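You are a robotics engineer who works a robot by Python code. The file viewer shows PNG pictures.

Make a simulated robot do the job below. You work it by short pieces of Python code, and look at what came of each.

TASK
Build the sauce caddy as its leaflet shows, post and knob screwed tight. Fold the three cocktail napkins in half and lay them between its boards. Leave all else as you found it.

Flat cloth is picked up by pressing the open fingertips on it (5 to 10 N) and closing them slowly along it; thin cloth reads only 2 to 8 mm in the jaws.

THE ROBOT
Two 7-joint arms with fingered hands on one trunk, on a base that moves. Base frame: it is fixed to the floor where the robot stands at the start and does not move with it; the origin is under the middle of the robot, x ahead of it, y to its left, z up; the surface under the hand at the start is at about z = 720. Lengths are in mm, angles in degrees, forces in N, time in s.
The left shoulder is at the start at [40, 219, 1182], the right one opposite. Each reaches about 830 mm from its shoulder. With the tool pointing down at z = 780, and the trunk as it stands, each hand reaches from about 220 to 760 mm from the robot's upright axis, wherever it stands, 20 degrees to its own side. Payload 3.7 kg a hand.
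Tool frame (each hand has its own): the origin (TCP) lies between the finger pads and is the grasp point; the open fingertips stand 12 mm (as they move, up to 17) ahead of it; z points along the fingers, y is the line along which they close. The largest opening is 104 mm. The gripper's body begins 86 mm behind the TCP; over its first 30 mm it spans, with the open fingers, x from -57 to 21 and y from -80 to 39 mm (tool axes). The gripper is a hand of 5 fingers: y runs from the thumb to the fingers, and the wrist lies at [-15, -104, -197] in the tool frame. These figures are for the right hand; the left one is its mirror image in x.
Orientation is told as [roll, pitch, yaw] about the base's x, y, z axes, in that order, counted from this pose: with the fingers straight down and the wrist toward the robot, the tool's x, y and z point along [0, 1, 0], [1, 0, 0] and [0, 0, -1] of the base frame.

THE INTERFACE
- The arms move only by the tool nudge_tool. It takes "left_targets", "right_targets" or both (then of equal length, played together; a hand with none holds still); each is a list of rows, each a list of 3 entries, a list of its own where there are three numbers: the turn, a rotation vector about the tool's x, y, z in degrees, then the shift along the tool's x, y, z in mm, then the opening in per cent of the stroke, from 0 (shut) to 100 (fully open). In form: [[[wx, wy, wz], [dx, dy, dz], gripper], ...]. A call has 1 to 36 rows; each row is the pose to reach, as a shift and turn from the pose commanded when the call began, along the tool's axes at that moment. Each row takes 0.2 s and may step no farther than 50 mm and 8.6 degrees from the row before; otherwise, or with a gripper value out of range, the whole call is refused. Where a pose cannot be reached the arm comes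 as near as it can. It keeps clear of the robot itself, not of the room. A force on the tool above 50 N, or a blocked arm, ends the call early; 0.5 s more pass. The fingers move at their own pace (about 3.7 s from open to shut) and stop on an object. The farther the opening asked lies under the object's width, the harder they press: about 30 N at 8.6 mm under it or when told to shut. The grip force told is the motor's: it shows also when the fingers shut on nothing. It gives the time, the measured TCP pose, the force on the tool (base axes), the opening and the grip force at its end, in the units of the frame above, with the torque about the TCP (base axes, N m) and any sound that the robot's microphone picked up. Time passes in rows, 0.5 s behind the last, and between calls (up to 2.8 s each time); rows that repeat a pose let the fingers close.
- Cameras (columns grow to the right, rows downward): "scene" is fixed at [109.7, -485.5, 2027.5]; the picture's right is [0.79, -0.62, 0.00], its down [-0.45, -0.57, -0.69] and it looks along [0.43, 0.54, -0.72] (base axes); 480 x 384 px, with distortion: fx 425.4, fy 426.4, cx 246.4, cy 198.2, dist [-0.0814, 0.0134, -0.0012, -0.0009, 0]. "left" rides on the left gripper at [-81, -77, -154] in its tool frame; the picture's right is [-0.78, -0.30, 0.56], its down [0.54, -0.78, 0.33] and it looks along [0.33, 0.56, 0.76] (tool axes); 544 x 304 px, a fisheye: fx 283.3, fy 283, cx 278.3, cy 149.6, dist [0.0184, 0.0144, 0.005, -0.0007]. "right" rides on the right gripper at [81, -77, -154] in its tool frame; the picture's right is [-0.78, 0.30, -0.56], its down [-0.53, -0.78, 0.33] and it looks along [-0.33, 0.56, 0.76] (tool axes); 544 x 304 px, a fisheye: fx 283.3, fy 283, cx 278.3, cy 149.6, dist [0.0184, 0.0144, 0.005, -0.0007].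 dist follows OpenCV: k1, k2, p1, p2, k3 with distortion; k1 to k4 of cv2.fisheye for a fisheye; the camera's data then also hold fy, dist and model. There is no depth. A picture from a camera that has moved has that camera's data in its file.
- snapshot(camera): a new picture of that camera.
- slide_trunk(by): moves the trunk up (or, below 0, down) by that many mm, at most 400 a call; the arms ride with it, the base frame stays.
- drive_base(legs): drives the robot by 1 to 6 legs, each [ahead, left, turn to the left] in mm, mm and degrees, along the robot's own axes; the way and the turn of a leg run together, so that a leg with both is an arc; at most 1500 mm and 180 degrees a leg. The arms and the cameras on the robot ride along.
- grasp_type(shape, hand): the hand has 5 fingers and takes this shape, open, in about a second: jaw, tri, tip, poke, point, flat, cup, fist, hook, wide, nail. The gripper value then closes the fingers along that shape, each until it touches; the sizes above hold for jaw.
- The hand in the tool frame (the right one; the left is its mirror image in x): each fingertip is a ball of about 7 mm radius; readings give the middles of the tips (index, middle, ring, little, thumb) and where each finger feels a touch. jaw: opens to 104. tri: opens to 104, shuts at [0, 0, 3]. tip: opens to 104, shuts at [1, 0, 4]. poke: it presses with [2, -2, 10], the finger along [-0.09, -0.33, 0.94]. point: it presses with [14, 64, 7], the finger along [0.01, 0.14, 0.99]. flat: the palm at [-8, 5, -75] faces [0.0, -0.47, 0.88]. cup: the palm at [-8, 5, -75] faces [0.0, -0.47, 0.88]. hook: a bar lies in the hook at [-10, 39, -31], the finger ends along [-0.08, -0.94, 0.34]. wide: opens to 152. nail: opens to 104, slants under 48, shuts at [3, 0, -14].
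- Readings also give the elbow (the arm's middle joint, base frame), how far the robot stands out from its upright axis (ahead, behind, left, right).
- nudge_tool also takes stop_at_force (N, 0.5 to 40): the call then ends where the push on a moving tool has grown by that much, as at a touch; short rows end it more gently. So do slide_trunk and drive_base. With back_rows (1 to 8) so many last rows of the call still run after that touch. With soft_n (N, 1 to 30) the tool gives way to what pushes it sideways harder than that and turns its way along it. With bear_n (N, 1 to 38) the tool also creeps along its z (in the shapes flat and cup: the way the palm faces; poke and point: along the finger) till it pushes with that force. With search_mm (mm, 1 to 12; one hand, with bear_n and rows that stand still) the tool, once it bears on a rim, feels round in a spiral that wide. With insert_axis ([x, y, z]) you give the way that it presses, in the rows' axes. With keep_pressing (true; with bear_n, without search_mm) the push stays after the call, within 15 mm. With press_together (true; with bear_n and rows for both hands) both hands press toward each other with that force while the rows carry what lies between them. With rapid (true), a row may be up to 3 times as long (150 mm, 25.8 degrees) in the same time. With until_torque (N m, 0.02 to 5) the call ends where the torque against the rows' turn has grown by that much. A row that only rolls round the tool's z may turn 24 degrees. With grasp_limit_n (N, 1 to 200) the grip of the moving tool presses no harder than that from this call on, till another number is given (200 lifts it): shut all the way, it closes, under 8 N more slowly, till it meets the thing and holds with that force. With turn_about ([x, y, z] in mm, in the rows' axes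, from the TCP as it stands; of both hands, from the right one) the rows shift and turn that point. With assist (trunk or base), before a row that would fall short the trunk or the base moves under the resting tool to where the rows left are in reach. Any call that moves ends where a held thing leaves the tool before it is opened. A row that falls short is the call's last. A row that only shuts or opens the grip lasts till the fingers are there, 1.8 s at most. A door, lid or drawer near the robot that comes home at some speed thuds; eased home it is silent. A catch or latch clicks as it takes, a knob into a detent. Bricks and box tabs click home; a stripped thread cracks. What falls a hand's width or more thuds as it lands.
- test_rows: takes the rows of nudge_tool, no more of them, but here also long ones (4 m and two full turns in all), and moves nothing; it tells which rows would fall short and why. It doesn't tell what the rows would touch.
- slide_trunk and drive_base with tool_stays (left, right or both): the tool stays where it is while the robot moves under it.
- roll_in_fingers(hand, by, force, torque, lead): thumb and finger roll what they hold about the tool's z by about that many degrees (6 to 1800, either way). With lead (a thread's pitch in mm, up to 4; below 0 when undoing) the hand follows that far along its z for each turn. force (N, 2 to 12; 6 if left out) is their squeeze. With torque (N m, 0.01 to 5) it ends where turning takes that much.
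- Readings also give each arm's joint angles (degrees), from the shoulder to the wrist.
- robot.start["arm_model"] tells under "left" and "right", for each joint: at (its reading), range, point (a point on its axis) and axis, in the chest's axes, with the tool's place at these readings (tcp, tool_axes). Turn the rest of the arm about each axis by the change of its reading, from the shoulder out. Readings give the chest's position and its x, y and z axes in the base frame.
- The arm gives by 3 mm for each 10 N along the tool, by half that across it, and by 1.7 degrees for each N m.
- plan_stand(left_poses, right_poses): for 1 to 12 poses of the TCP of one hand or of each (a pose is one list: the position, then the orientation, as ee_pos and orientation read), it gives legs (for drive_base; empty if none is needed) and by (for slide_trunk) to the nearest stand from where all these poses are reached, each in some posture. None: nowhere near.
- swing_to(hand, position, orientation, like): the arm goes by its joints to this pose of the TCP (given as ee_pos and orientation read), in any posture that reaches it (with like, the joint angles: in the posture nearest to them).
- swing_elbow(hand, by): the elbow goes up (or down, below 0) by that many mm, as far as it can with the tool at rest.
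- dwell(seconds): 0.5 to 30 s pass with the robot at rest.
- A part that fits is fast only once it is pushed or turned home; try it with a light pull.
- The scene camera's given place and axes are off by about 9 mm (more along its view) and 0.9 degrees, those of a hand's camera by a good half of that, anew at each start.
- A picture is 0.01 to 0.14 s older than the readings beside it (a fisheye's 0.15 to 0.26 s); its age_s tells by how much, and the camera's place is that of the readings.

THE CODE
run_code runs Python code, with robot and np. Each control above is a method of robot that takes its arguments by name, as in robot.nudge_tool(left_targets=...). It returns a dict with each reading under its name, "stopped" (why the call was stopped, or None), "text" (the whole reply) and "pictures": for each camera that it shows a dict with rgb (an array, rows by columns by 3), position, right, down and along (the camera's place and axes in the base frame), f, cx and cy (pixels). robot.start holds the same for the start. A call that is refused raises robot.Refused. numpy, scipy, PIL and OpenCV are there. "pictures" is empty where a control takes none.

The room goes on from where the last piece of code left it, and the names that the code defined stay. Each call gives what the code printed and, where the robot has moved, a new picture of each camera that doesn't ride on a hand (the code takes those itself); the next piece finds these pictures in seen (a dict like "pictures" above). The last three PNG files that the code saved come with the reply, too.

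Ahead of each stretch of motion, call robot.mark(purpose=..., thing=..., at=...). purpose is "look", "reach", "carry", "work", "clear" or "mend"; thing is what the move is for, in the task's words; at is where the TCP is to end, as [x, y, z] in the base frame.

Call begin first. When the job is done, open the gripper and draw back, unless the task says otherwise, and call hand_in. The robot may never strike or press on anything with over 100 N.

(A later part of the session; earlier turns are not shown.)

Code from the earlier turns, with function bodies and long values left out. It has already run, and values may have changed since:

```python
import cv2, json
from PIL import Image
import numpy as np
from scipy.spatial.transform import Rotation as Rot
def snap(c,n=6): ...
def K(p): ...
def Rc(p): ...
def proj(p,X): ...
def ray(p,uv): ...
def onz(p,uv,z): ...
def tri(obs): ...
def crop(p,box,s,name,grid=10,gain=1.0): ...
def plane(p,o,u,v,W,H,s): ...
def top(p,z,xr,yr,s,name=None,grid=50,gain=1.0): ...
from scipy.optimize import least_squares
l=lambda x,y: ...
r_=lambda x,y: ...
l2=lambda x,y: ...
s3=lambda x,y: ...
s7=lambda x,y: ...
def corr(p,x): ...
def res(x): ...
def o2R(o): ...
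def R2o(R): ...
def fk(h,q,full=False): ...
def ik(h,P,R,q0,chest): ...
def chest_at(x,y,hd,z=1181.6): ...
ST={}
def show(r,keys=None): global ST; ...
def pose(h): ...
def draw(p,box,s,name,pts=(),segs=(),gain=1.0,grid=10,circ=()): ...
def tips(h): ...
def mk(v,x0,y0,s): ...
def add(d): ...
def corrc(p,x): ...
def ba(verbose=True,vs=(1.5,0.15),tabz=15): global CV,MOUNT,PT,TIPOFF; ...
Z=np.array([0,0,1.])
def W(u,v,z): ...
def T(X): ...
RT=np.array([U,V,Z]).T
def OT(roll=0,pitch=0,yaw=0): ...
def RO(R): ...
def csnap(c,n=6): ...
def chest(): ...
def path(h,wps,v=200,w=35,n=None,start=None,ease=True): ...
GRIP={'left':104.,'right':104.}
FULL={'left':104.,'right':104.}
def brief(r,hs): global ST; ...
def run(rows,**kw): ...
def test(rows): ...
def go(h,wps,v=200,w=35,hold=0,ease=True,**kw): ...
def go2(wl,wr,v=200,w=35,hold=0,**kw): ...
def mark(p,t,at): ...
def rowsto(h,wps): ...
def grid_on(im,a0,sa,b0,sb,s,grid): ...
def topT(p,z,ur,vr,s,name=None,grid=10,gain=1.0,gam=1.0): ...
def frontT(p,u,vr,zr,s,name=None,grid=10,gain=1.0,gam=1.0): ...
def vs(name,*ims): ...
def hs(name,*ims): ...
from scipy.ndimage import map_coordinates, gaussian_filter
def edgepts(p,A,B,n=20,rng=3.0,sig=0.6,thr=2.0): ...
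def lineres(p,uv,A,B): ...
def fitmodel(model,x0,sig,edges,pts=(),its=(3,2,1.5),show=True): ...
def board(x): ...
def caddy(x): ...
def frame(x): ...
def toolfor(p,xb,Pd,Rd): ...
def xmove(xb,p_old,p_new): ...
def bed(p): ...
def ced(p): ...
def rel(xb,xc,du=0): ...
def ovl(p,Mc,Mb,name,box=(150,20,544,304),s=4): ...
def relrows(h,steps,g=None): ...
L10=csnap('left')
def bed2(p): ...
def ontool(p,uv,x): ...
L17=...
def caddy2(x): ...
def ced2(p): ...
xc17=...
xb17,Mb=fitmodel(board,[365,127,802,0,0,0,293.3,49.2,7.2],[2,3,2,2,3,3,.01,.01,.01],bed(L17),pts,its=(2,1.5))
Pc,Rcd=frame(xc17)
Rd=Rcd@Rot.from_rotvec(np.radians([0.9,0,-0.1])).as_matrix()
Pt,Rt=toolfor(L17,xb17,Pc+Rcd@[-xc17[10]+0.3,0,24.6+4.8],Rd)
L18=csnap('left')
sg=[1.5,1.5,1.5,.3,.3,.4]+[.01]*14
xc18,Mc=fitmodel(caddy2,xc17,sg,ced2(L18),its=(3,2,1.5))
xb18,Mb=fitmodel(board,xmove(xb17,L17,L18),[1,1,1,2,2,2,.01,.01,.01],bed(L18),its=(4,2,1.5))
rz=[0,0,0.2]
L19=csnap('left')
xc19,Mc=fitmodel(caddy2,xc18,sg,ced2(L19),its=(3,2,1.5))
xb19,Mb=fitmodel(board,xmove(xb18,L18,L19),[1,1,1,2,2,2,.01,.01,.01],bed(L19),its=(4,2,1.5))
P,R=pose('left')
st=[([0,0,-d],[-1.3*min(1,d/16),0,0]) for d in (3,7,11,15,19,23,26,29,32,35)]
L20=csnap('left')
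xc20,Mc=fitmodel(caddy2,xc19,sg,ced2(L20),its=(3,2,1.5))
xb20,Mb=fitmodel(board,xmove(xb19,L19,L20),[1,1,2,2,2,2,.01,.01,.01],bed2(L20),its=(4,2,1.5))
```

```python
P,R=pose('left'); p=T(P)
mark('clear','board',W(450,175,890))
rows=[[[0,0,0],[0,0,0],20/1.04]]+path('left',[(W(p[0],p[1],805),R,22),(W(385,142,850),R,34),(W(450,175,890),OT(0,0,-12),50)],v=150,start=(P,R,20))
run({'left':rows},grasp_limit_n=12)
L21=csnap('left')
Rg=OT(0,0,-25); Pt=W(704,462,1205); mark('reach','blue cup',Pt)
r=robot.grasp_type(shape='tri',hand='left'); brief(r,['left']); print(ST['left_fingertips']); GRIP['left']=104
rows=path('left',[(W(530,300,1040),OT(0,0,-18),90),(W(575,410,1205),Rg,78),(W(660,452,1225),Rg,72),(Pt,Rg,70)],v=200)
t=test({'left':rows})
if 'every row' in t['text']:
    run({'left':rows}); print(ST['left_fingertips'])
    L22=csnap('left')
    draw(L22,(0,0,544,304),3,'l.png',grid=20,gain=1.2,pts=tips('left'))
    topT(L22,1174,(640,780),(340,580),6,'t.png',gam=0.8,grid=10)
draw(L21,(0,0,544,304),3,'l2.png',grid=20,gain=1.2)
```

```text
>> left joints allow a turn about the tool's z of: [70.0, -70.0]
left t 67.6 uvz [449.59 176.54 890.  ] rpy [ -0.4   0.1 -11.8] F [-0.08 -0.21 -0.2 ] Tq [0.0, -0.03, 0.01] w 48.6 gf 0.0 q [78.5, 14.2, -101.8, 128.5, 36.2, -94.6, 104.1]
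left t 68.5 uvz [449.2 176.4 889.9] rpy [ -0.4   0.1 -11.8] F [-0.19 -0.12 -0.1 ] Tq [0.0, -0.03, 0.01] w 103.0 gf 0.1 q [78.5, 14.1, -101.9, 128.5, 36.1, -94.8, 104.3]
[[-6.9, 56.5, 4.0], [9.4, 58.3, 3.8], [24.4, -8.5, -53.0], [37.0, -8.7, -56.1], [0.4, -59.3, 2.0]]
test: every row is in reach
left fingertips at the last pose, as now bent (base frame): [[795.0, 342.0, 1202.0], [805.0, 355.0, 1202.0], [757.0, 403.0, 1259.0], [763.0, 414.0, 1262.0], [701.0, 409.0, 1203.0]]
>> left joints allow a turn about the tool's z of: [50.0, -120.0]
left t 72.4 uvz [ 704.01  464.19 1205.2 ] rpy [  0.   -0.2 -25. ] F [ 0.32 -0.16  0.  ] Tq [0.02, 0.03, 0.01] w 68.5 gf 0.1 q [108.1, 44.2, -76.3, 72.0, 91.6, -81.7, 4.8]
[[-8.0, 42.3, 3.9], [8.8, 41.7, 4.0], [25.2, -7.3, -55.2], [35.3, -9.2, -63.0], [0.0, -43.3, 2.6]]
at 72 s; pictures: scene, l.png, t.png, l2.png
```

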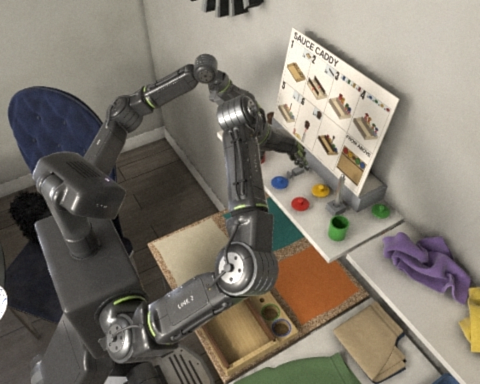

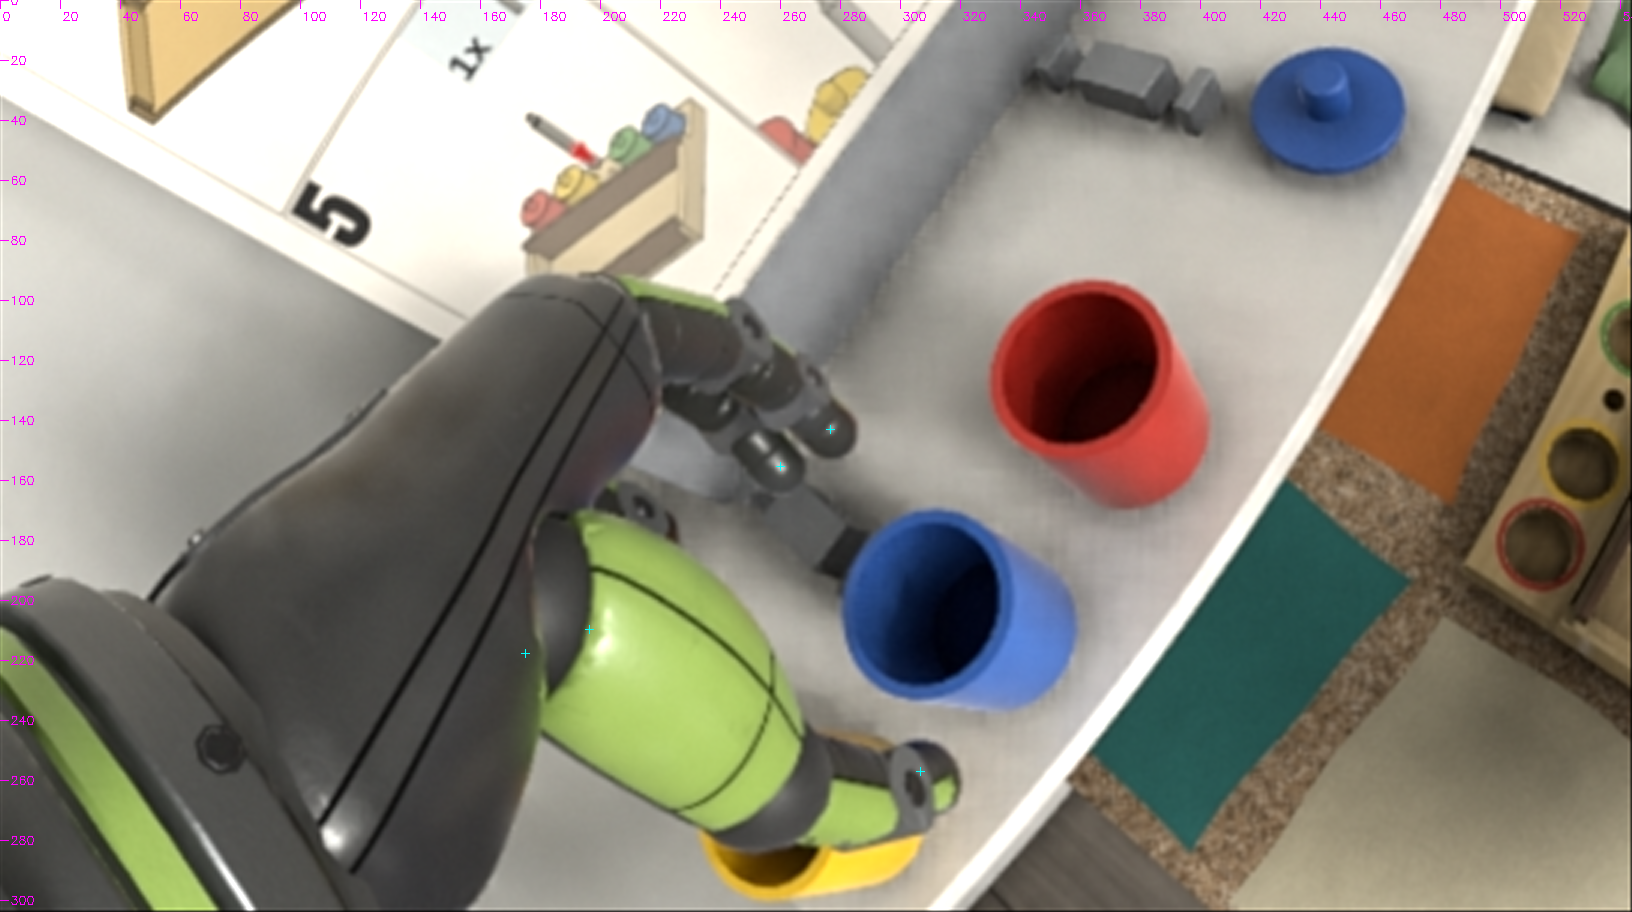

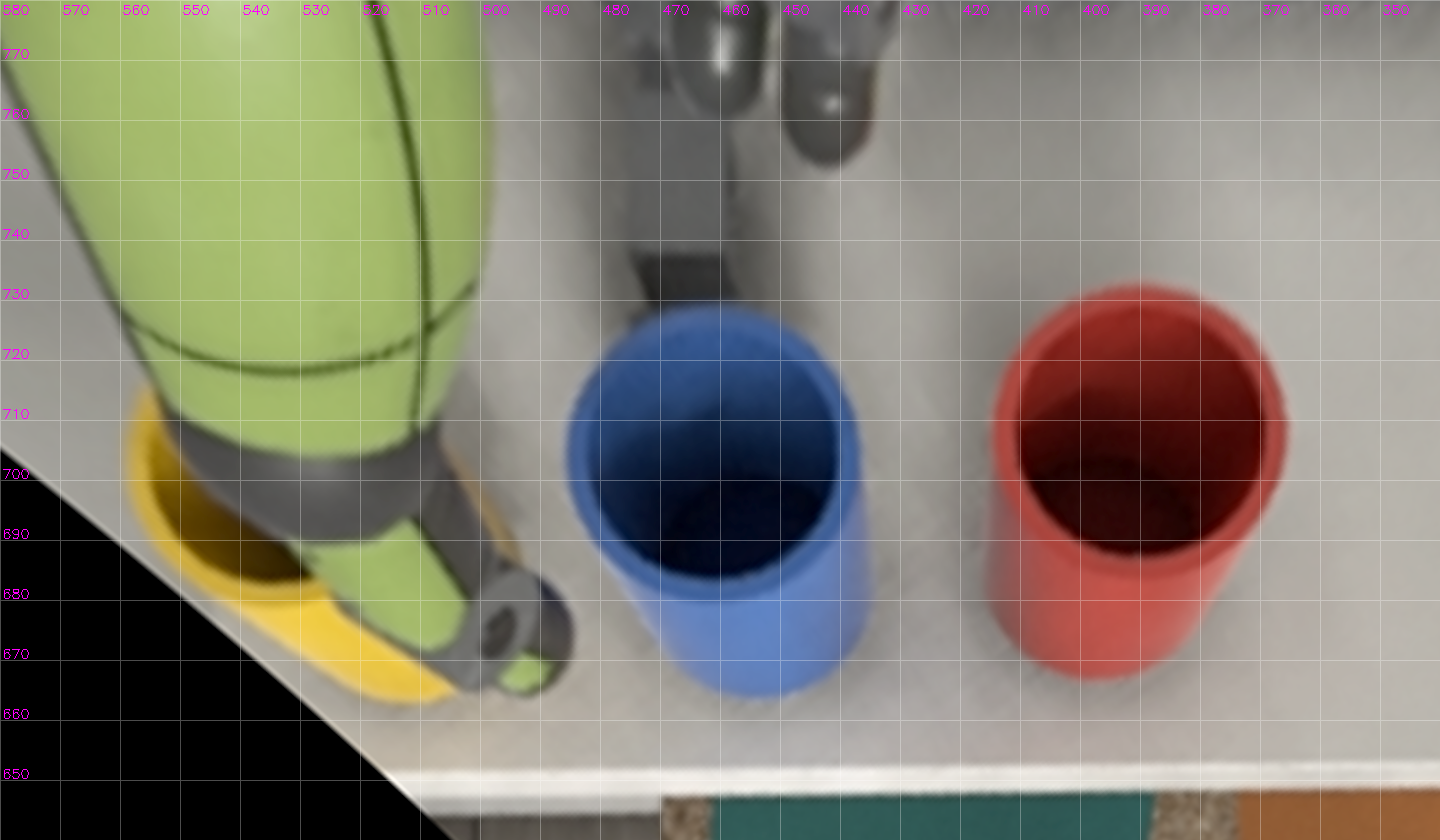

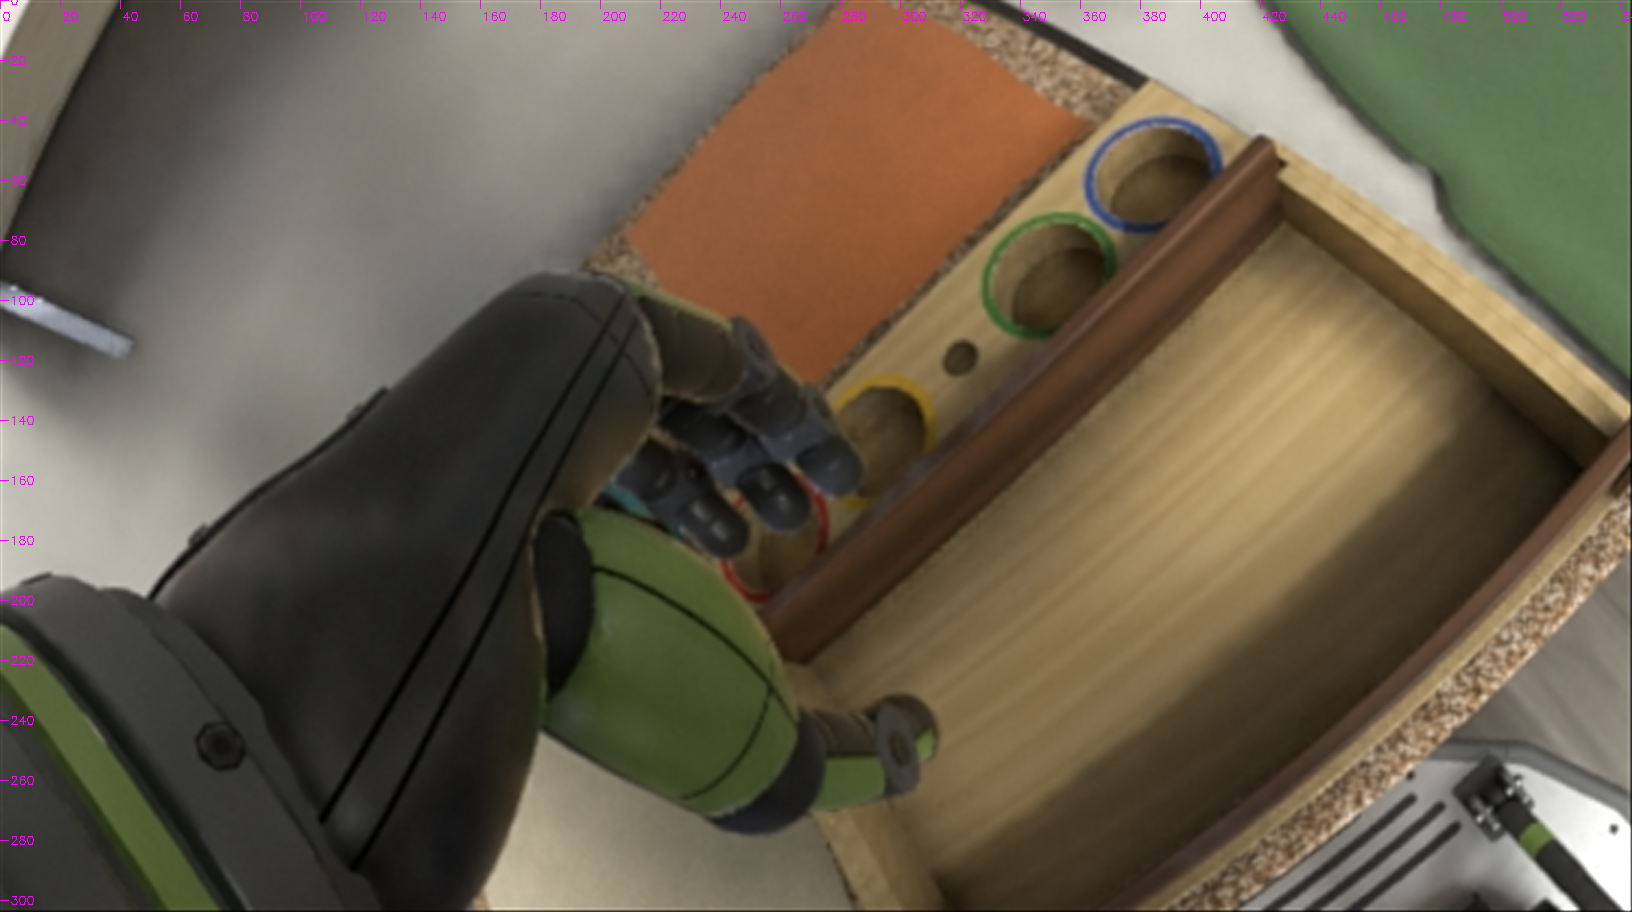

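```python
def circ(c,r,Rm=None,a0=0,a1=360,n=48):
    t=np.radians(np.linspace(a0,a1,n,endpoint=(a1-a0)<360)); Rm=RT if Rm is None else Rm
    return np.array(c)+r*(np.c_[np.cos(t),np.sin(t),0*t]@Rm.T)
def smimg(p):
    if p.get('sm') is None: p['sm']=np.stack([gaussian_filter(np.sqrt(p['rgb'][...,c].astype(float)*255),0.6) for c in range(3)],-1)
    return p['sm']
def fitcurves(p,model,x0,sig,its=(4,2.5,1.5),mask=None,thr=2.5,name=None,box=None,s=8,gain=1.3,extra=None):
    x0=np.array(x0,float);x=x0.copy();sig=np.array(sig,float); img=smimg(p)
    for rg in its:
        C=model(x); sel=[];Q=[];N=[];k0=0; ss=np.arange(-rg,rg+.01,.1)
        for X in C:
            uv=proj(p,X); t=np.gradient(uv,axis=0); t/=np.linalg.norm(t,axis=1)[:,None]+1e-9; nn=np.c_[-t[:,1],t[:,0]]
            for k,(u,nv) in enumerate(zip(uv,nn)):
                if not(2<u[0]<img.shape[1]-3 and 2<u[1]<img.shape[0]-3): continue
                if mask is not None and mask[int(u[1]),int(u[0])]: continue
                q=u+ss[:,None]*nv; pr=np.stack([map_coordinates(img[...,c],[q[:,1],q[:,0]],order=1) for c in range(3)],-1)
                g=np.linalg.norm(gaussian_filter(np.gradient(pr,.1,axis=0),(4,0)),axis=1); i=g.argmax()
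                if g[i]>thr and 0<i<len(ss)-1: sel.append(k0+k);Q.append(u+ss[i]*nv);N.append(nv)
            k0+=len(X)
        Q=np.array(Q);N=np.array(N)
        def res(x): return np.r_[((proj(p,np.vstack(model(x))[sel])-Q)*N).sum(1)/0.4,(x-x0)/sig]
        x=least_squares(res,x,x_scale=sig,loss='cauchy').x
    r=res(x)[:len(sel)]*.4; print('  fit n',len(sel),'of',k0,'med %.2f'%np.median(abs(r)),'x',x)
    im=None
    if name is not None or box is not None:
        uv=proj(p,np.vstack(model(x)))
        if box is None: box=(int(uv[:,0].min())-15,int(uv[:,1].min())-15,int(uv[:,0].max())+15,int(uv[:,1].max())+15); s=min(s,1500/(box[2]-box[0]))
        im=crop(p,box,s,None,gain=gain)
        for u in (uv-box[:2])*s: cv2.circle(im,(int(u[0]),int(u[1])),1,(0,255,255),-1)
        if name: Image.fromarray(im).save(name)
    return x,im
def rotm(a,b,c=0): return RT@Rot.from_rotvec(np.radians([a,b,c])).as_matrix()
def cupcurves(p,x,full=True):
    # x: top centre u,v,z, tilt about u,v, R, H, r_in
    Rm=rotm(x[3],x[4]); c=W(*x[:3]); d=Rm.T@(p['position']-c); az=np.degrees(np.arctan2(d[1],d[0])); ha=np.degrees(np.arccos(x[5]/np.hypot(d[0],d[1])))
    cb=c-Rm[:,2]*x[6]
    out=[circ(c,x[7],Rm),circ(c,x[5],Rm,az+ha+10,az+360-ha-10,30),circ(cb,x[5],Rm,az-ha+8,az+ha-8,20)]
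    for sgn in(1,-1):
        e=Rm@[np.cos(np.radians(az+sgn*ha)),np.sin(np.radians(az+sgn*ha)),0]*x[5]; out.append(np.linspace(c+e,cb+e,12)[2:-1])
    return out
xr,i1=fitcurves(L22,lambda x:cupcurves(L22,x),[708.3,390,1174,0,0,24.5,54,21],[2,2,.5,.3,.3,1,3,1],name='')
xq,i2=fitcurves(L22,lambda x:cupcurves(L22,x),[704.5,461,1174,0,0,24.5,54,21],[2,2,.5,.3,.3,1,3,1],name='')
def wells(x):
    Rm=RT; out=[]
    for dv in(0,-64):
        c=W(x[0],x[1]+dv,x[2]); out+=[circ(c,x[3],Rm,-110,110,30),circ(c,x[4],Rm,-110,110,30),circ(c-Z*x[5],x[4],Rm,-60,40,14)]
    return out
xw,i3=fitcurves(L10,wells,[573,77.5,752.5,31,27,20],[2,2,.5,1,1,4],its=(2.5,1.5,1.2),name='')
hs('l.png',i1,i2); vs('t.png',i3)
```

```text
fit n 112 of 116 med 0.12 x [ 708.27  389.99 1173.97    0.09   -0.07   24.06   49.58   20.7 ]
  fit n 106 of 116 med 0.12 x [ 704.56  461.35 1173.98    0.36   -0.07   24.25   49.88   20.75]
  fit n 113 of 148 med 0.11 x [573.39  78.04 752.08  30.86  27.15  18.2 ]
at 72 s; pictures: l.png, t.png
```

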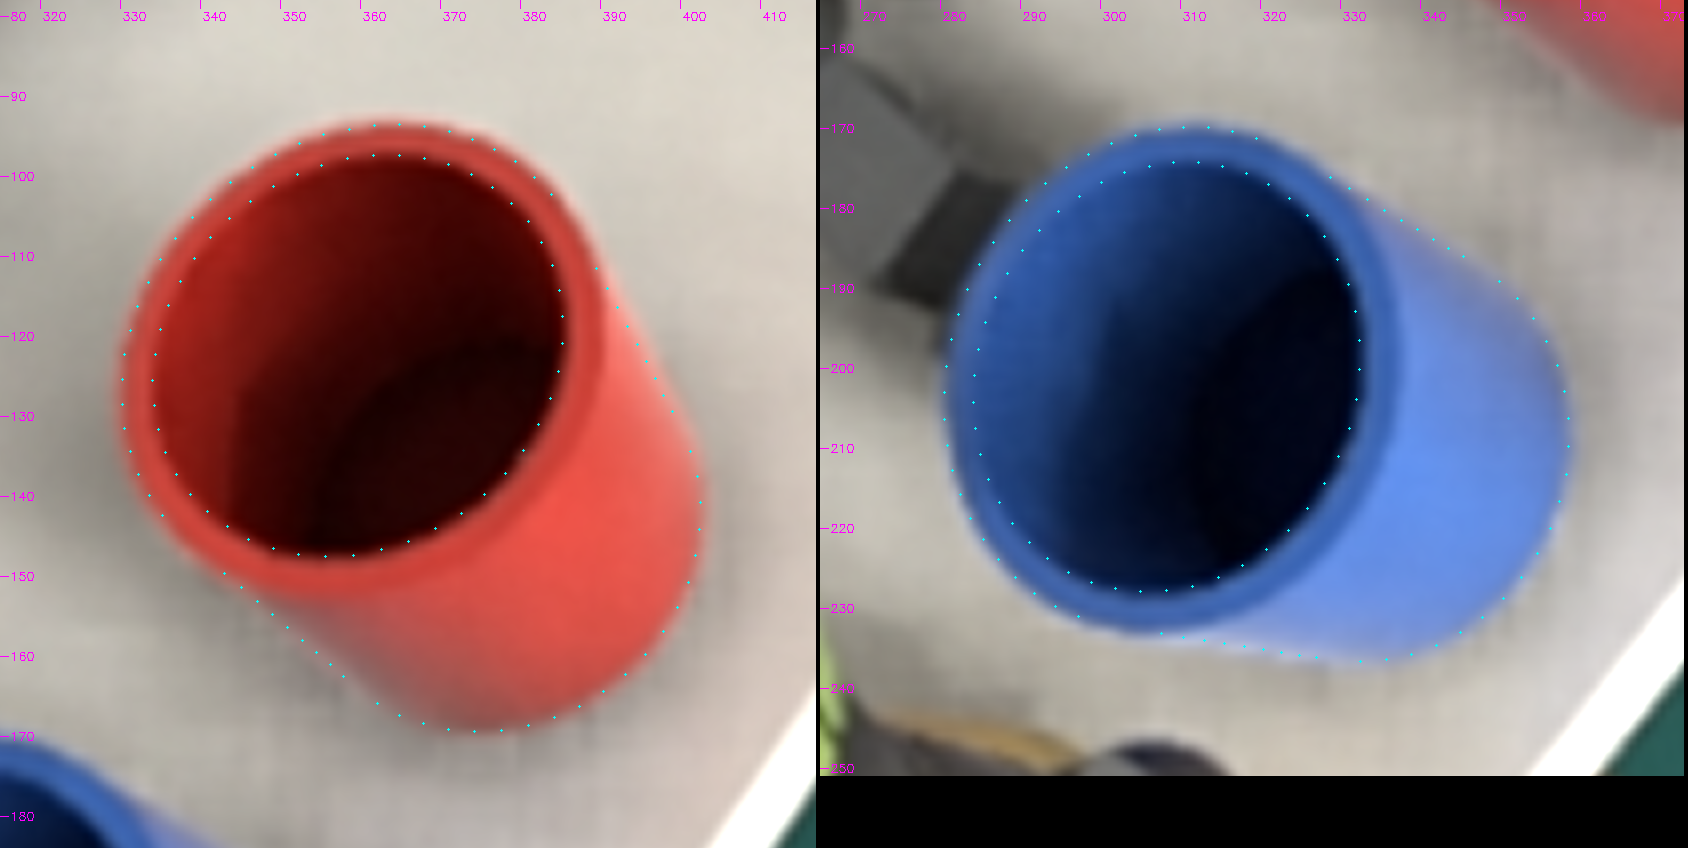

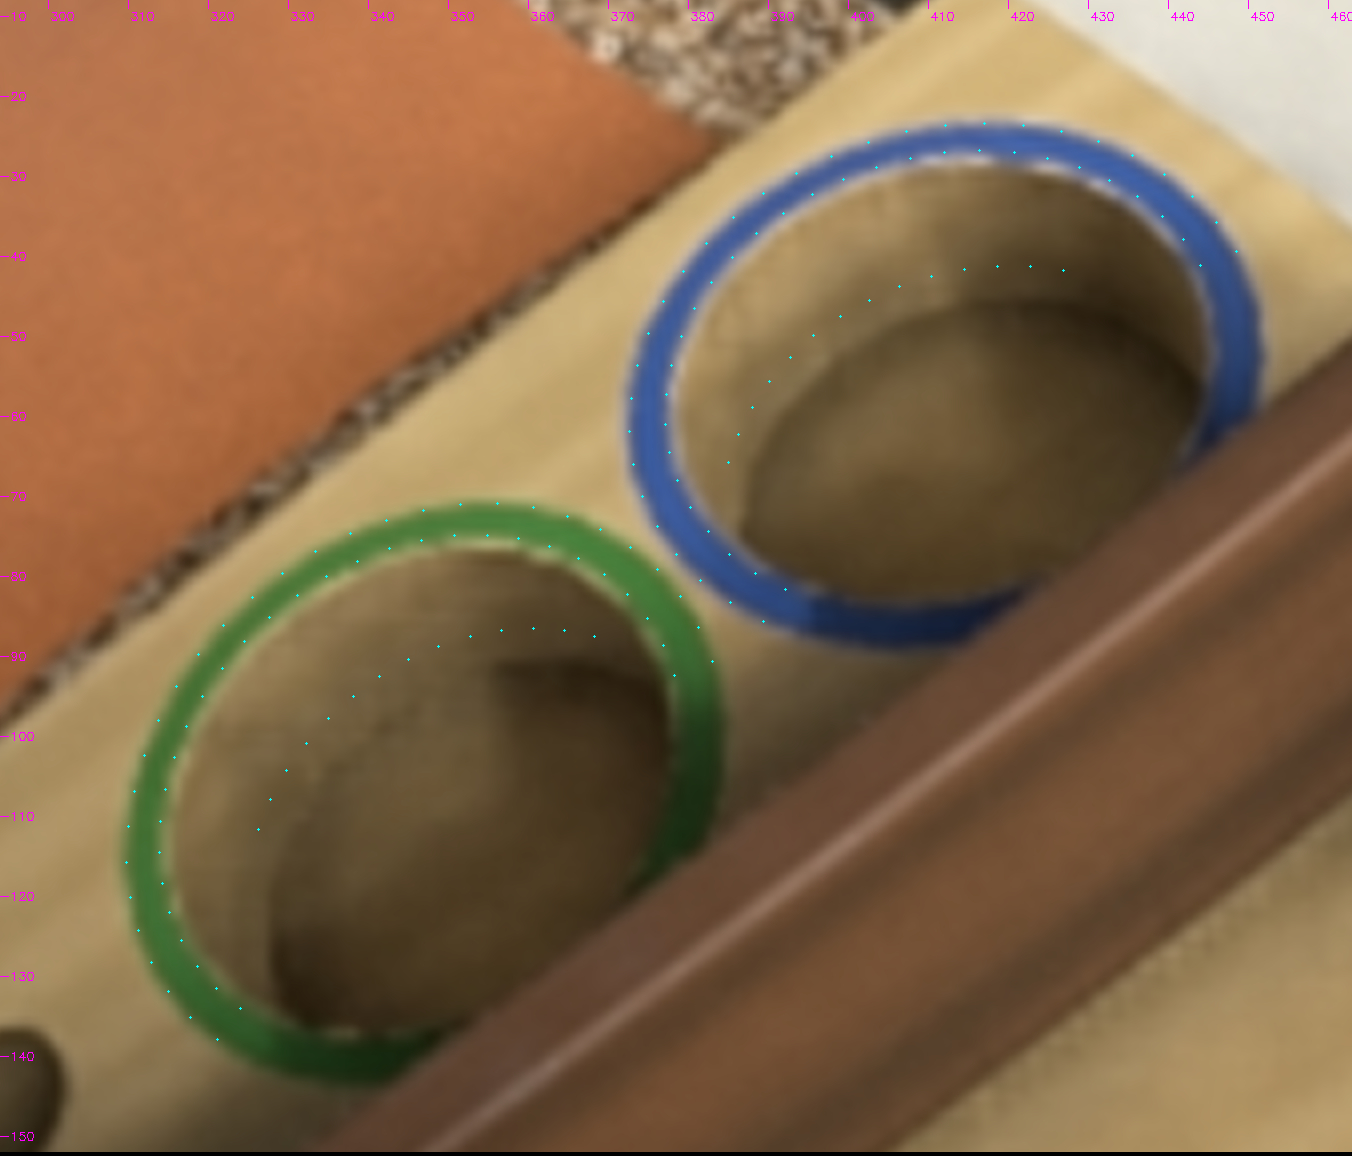

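```python
def pick(h,Pt,Rg,gopen,gshut,force,thing):
    P,R=pose(h); p=T(Pt); mark('reach',thing,Pt)
    rows=path(h,[(W(p[0],p[1],min(p[2]+20,T(P)[2]-3)),Rg,gopen),(Pt,Rg,gopen)],v=110)
    rows+=[rows[-1]]; rows+=[[rows[-1][0],rows[-1][1],gshut/FULL[h]*100]]*2
    run({h:rows},grasp_limit_n=force); print(ST[h+'_fingertips'])
Rg=OT(0,0,-25)
pick('left',W(704.8,461.3,1169),Rg,62,30,12,'blue cup')
L23=csnap('left')
x23,i1=fitcurves(L23,lambda x:cupcurves(L23,x),[704.6,461.3,1173,0,0,24.2,50,20.7],[2,2,2,2,2,.01,.01,.01],name='')
draw(L23,(150,80,450,304),4,'l.png',grid=20,gain=1.2,pts=tips('left')); vs('t.png',i1)
```

```text
>> left_mean force: [-0.09, -0.09, 0.0]
>> left_touch: [[-6.8, 21.8, 4.0], [8.1, 22.3, 4.0], -, -, [0.3, -26.2, 2.9]]
>> right_mean force: [0.02, -0.16, 0.01]
>> left joints allow a turn about the tool's z of: [60.0, -130.0]
left t 75.9 uvz [ 703.84  458.74 1169.3 ] rpy [  0.   -0.2 -25. ] F [-0.1  -0.01  0.1 ] Tq [-0.01, -0.01, 0.0] w 40.3 gf 12.1 q [103.9, 46.4, -76.5, 77.2, 89.8, -78.1, 7.3]
[[-9.1, 25.8, 4.1], [9.4, 27.6, 3.5], [25.1, -6.2, -64.1], [36.9, -5.9, -69.9], [0.2, -31.2, 2.6]]
  fit n 90 of 116 med 0.18 x [ 700.66  459.62 1175.69   -0.38   -0.13   24.2    50.     20.7 ]
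at 76 s; pictures: scene, l.png, t.png
```

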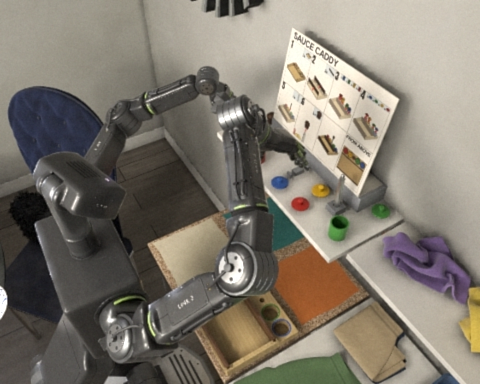

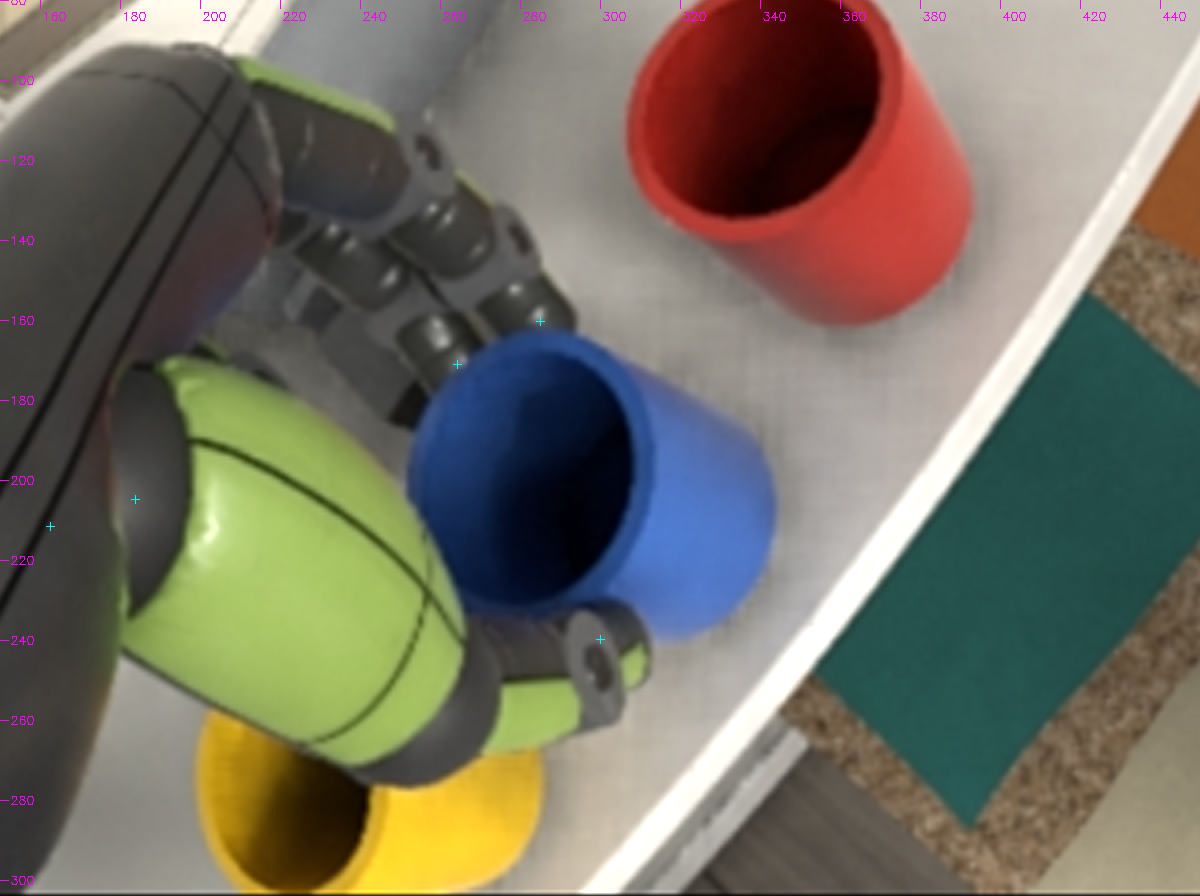

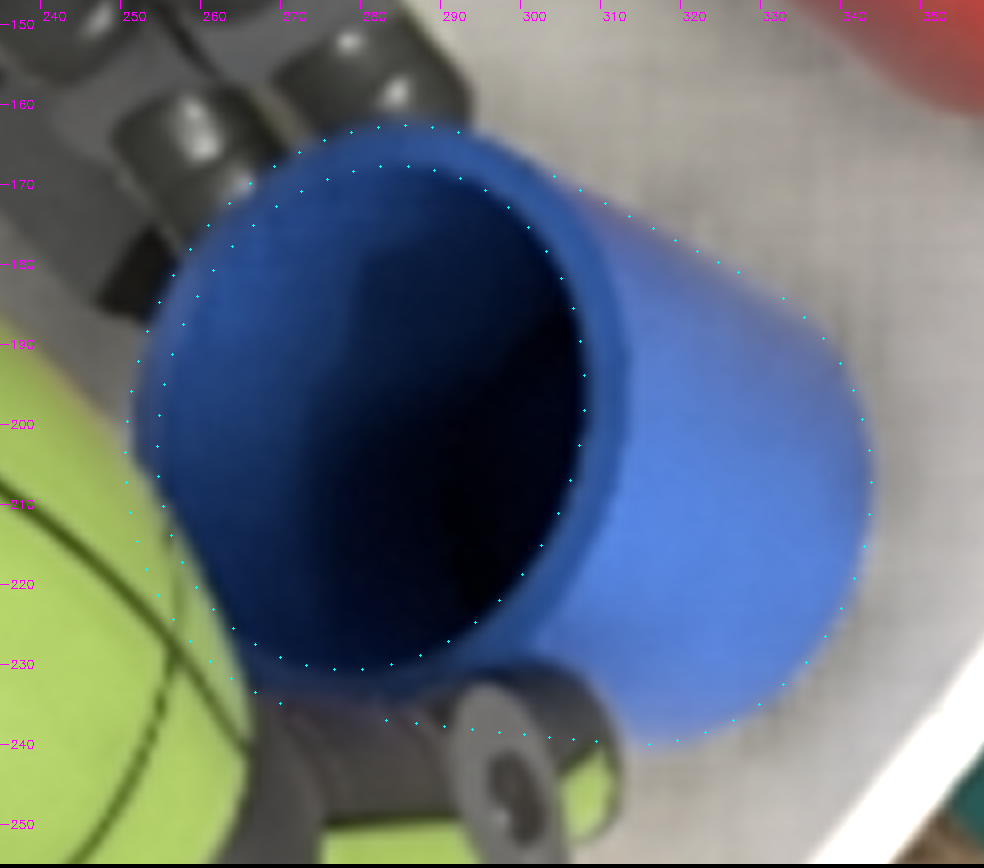

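```python
mm=[]
for nm in ['L2','L3','L4','L5','L6','L7','L8','L9','L10','L11','L12','L13','L14','L15','L17','L18','L19','L20','L21','L22','L23']:
    p=globals()[nm]; P,R=p['tool']; q=p['raw']; t=R.T@(q['position']-P); M=Rc(q)@R; mm.append((t,M))
    print(nm,t,np.degrees(Rot.from_matrix(M@mm[0][1].T).as_rotvec()))
r=robot.snapshot(camera='left'); print(r.keys())
```

```text
L2 [ -81.37  -77.18 -155.38] [0. 0. 0.]
L3 [ -81.45  -77.42 -155.19] [-0.05  0.03  0.04]
L4 [ -81.53  -77.21 -155.28] [ 0.01 -0.02 -0.04]
L5 [ -81.25  -77.36 -155.17] [0.01 0.08 0.03]
L6 [ -81.3   -77.23 -155.43] [-0.03 -0.01  0.01]
L7 [ -81.58  -77.25 -155.42] [0.   0.01 0.04]
L8 [ -81.41  -77.43 -155.05] [ 0.    0.06 -0.02]
L9 [ -81.62  -77.35 -155.1 ] [ 0.02  0.04 -0.  ]
L10 [ -81.53  -77.54 -155.26] [-0.04  0.04  0.04]
L11 [ -81.59  -76.9  -155.49] [ 0.03 -0.03  0.01]
L12 [ -81.5   -77.1  -155.44] [ 0.   -0.04 -0.02]
L13 [ -81.86  -76.78 -155.43] [0.05 0.04 0.01]
L14 [ -81.46  -77.13 -155.44] [0.04 0.   0.06]
L15 [ -81.47  -77.13 -155.27] [-0.02  0.03  0.02]
L17 [ -81.49  -77.36 -155.16] [-0.01  0.05 -0.03]
L18 [ -81.53  -77.28 -155.27] [0.04 0.06 0.01]
L19 [ -81.63  -77.57 -155.06] [-0.02  0.06 -0.  ]
L20 [ -81.43  -77.33 -155.05] [-0.06  0.03  0.01]
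L21 [ -81.23  -77.42 -155.2 ] [ 0.01 -0.04 -0.02]
L22 [ -81.59  -77.12 -155.37] [-0.03 -0.02  0.04]
L23 [ -81.62  -76.98 -155.37] [0.   0.   0.06]
dict_keys(['stopped', 'text', 'taken', 'pictures'])
at 76 s; pictures: none, as the robot has not moved
```

```python
q=snap('left',1); print(q['position']-L23['raw']['position'],q['age_s'],r['taken'])
MT={'left':(np.mean([m[0] for m in mm],0),Rot.from_matrix(np.array([m[1] for m in mm])).mean().as_matrix())}
Mx=np.diag([-1,1,1.]); MT['right']=(MT['left'][0]*[-1,1,1],Mx@MT['left'][1]@Mx)
def toolpose(p,h):
    t,M=MT[h]; R=Rc(p).T@M; return p['position']-R@t,R
P,R=toolpose(q,'left'); print(T(P),RO(R))
q=snap('right',1); P,R=toolpose(q,'right'); print(T(P),RO(R),T(pose('right')[0]),RO(pose('right')[1]))
```

```text
[0. 0. 0.] 0.219 
[ 703.97  458.47 1169.35] [ -0.04  -0.21 -24.96]
[ 599.61  138.79 1334.39] [ 0.29  0.24 -0.14] [ 599.46  139.32 1334.8 ] [ 0.3  0.2 -0.1]
at 76 s; pictures: none, as the robot has not moved
```

```python
def inhand(p,x):
    P,R=p['tool']; return R.T@(W(*x[:3])-P),R.T@rotm(x[3],x[4])[:,2]
def fromhand(tool,ih):
    P,R=tool; c=T(P+R@ih[0]); a=T(R@ih[1]); return np.r_[c,np.degrees(-np.arcsin(a[1])),np.degrees(np.arcsin(a[0]))]
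WELL={'blue':-116,'green':-52,'yellow':52,'red':116}
def carry_to(h,wps,thing,v=200,g=None,**kw):
    mark('carry',thing,wps[-1][0]); rows=path(h,[(P,R,g) for P,R in wps],v=v)
    t=robot.test_rows(**{h+'_targets':rows})
    if 'every row' not in t['text']: print(t['text']); raise SystemExit
    return run({h:rows},**kw)
ih=inhand(L23,x23); print(ih)
P,R=pose('left'); p=T(P); Rn=OT(0,0,-40)
Pt=W(574,14,814)-Rn@ih[0]
carry_to('left',[(W(p[0],p[1],1195),R),(W(680,450,1230),R),(W(575,400,1215),OT(0,0,-28)),(W(545,230,1020),OT(0,0,-36)),(Pt+W(-3,14,40),Rn),(Pt,Rn)],'blue cup')
L24=csnap('left')
x24,i1=fitcurves(L24,lambda x:cupcurves(L24,x),np.r_[fromhand(L24['tool'],ih),24.2,50,20.7],[2,2,2,2,2,.01,.01,.01],name='')
draw(L24,(150,0,544,304),4,'l.png',grid=20,gain=1.2); vs('t.png',i1)
topT(L24,753,(500,640),(-50,150),7,'t2.png',gam=0.8,grid=10)
```

```text
(array([-0.54, -3.23, -6.4 ]), array([ 0.01, -0.  , -1.  ]))
>> left_touch: [[-7.2, 22.5, 4.7], [9.0, 21.9, 4.4], -, -, [2.0, -26.3, 2.6]]
>> left joints allow a turn about the tool's z of: [70.0, -40.0]
left t 81.4 uvz [576.05  13.6  806.8 ] rpy [ -0.1   0.3 -40.1] F [-0.19 -0.12 -0.4 ] Tq [0.01, -0.03, 0.01] w 40.0 gf 12.2 q [65.5, -5.5, -92.9, 73.2, 38.8, -56.4, 50.8]
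  fit n 87 of 116 med 0.16 x [573.27  15.73 813.54  -0.95   0.95  24.2   50.    20.7 ]
at 81 s; pictures: scene, l.png, t.png, t2.png
```

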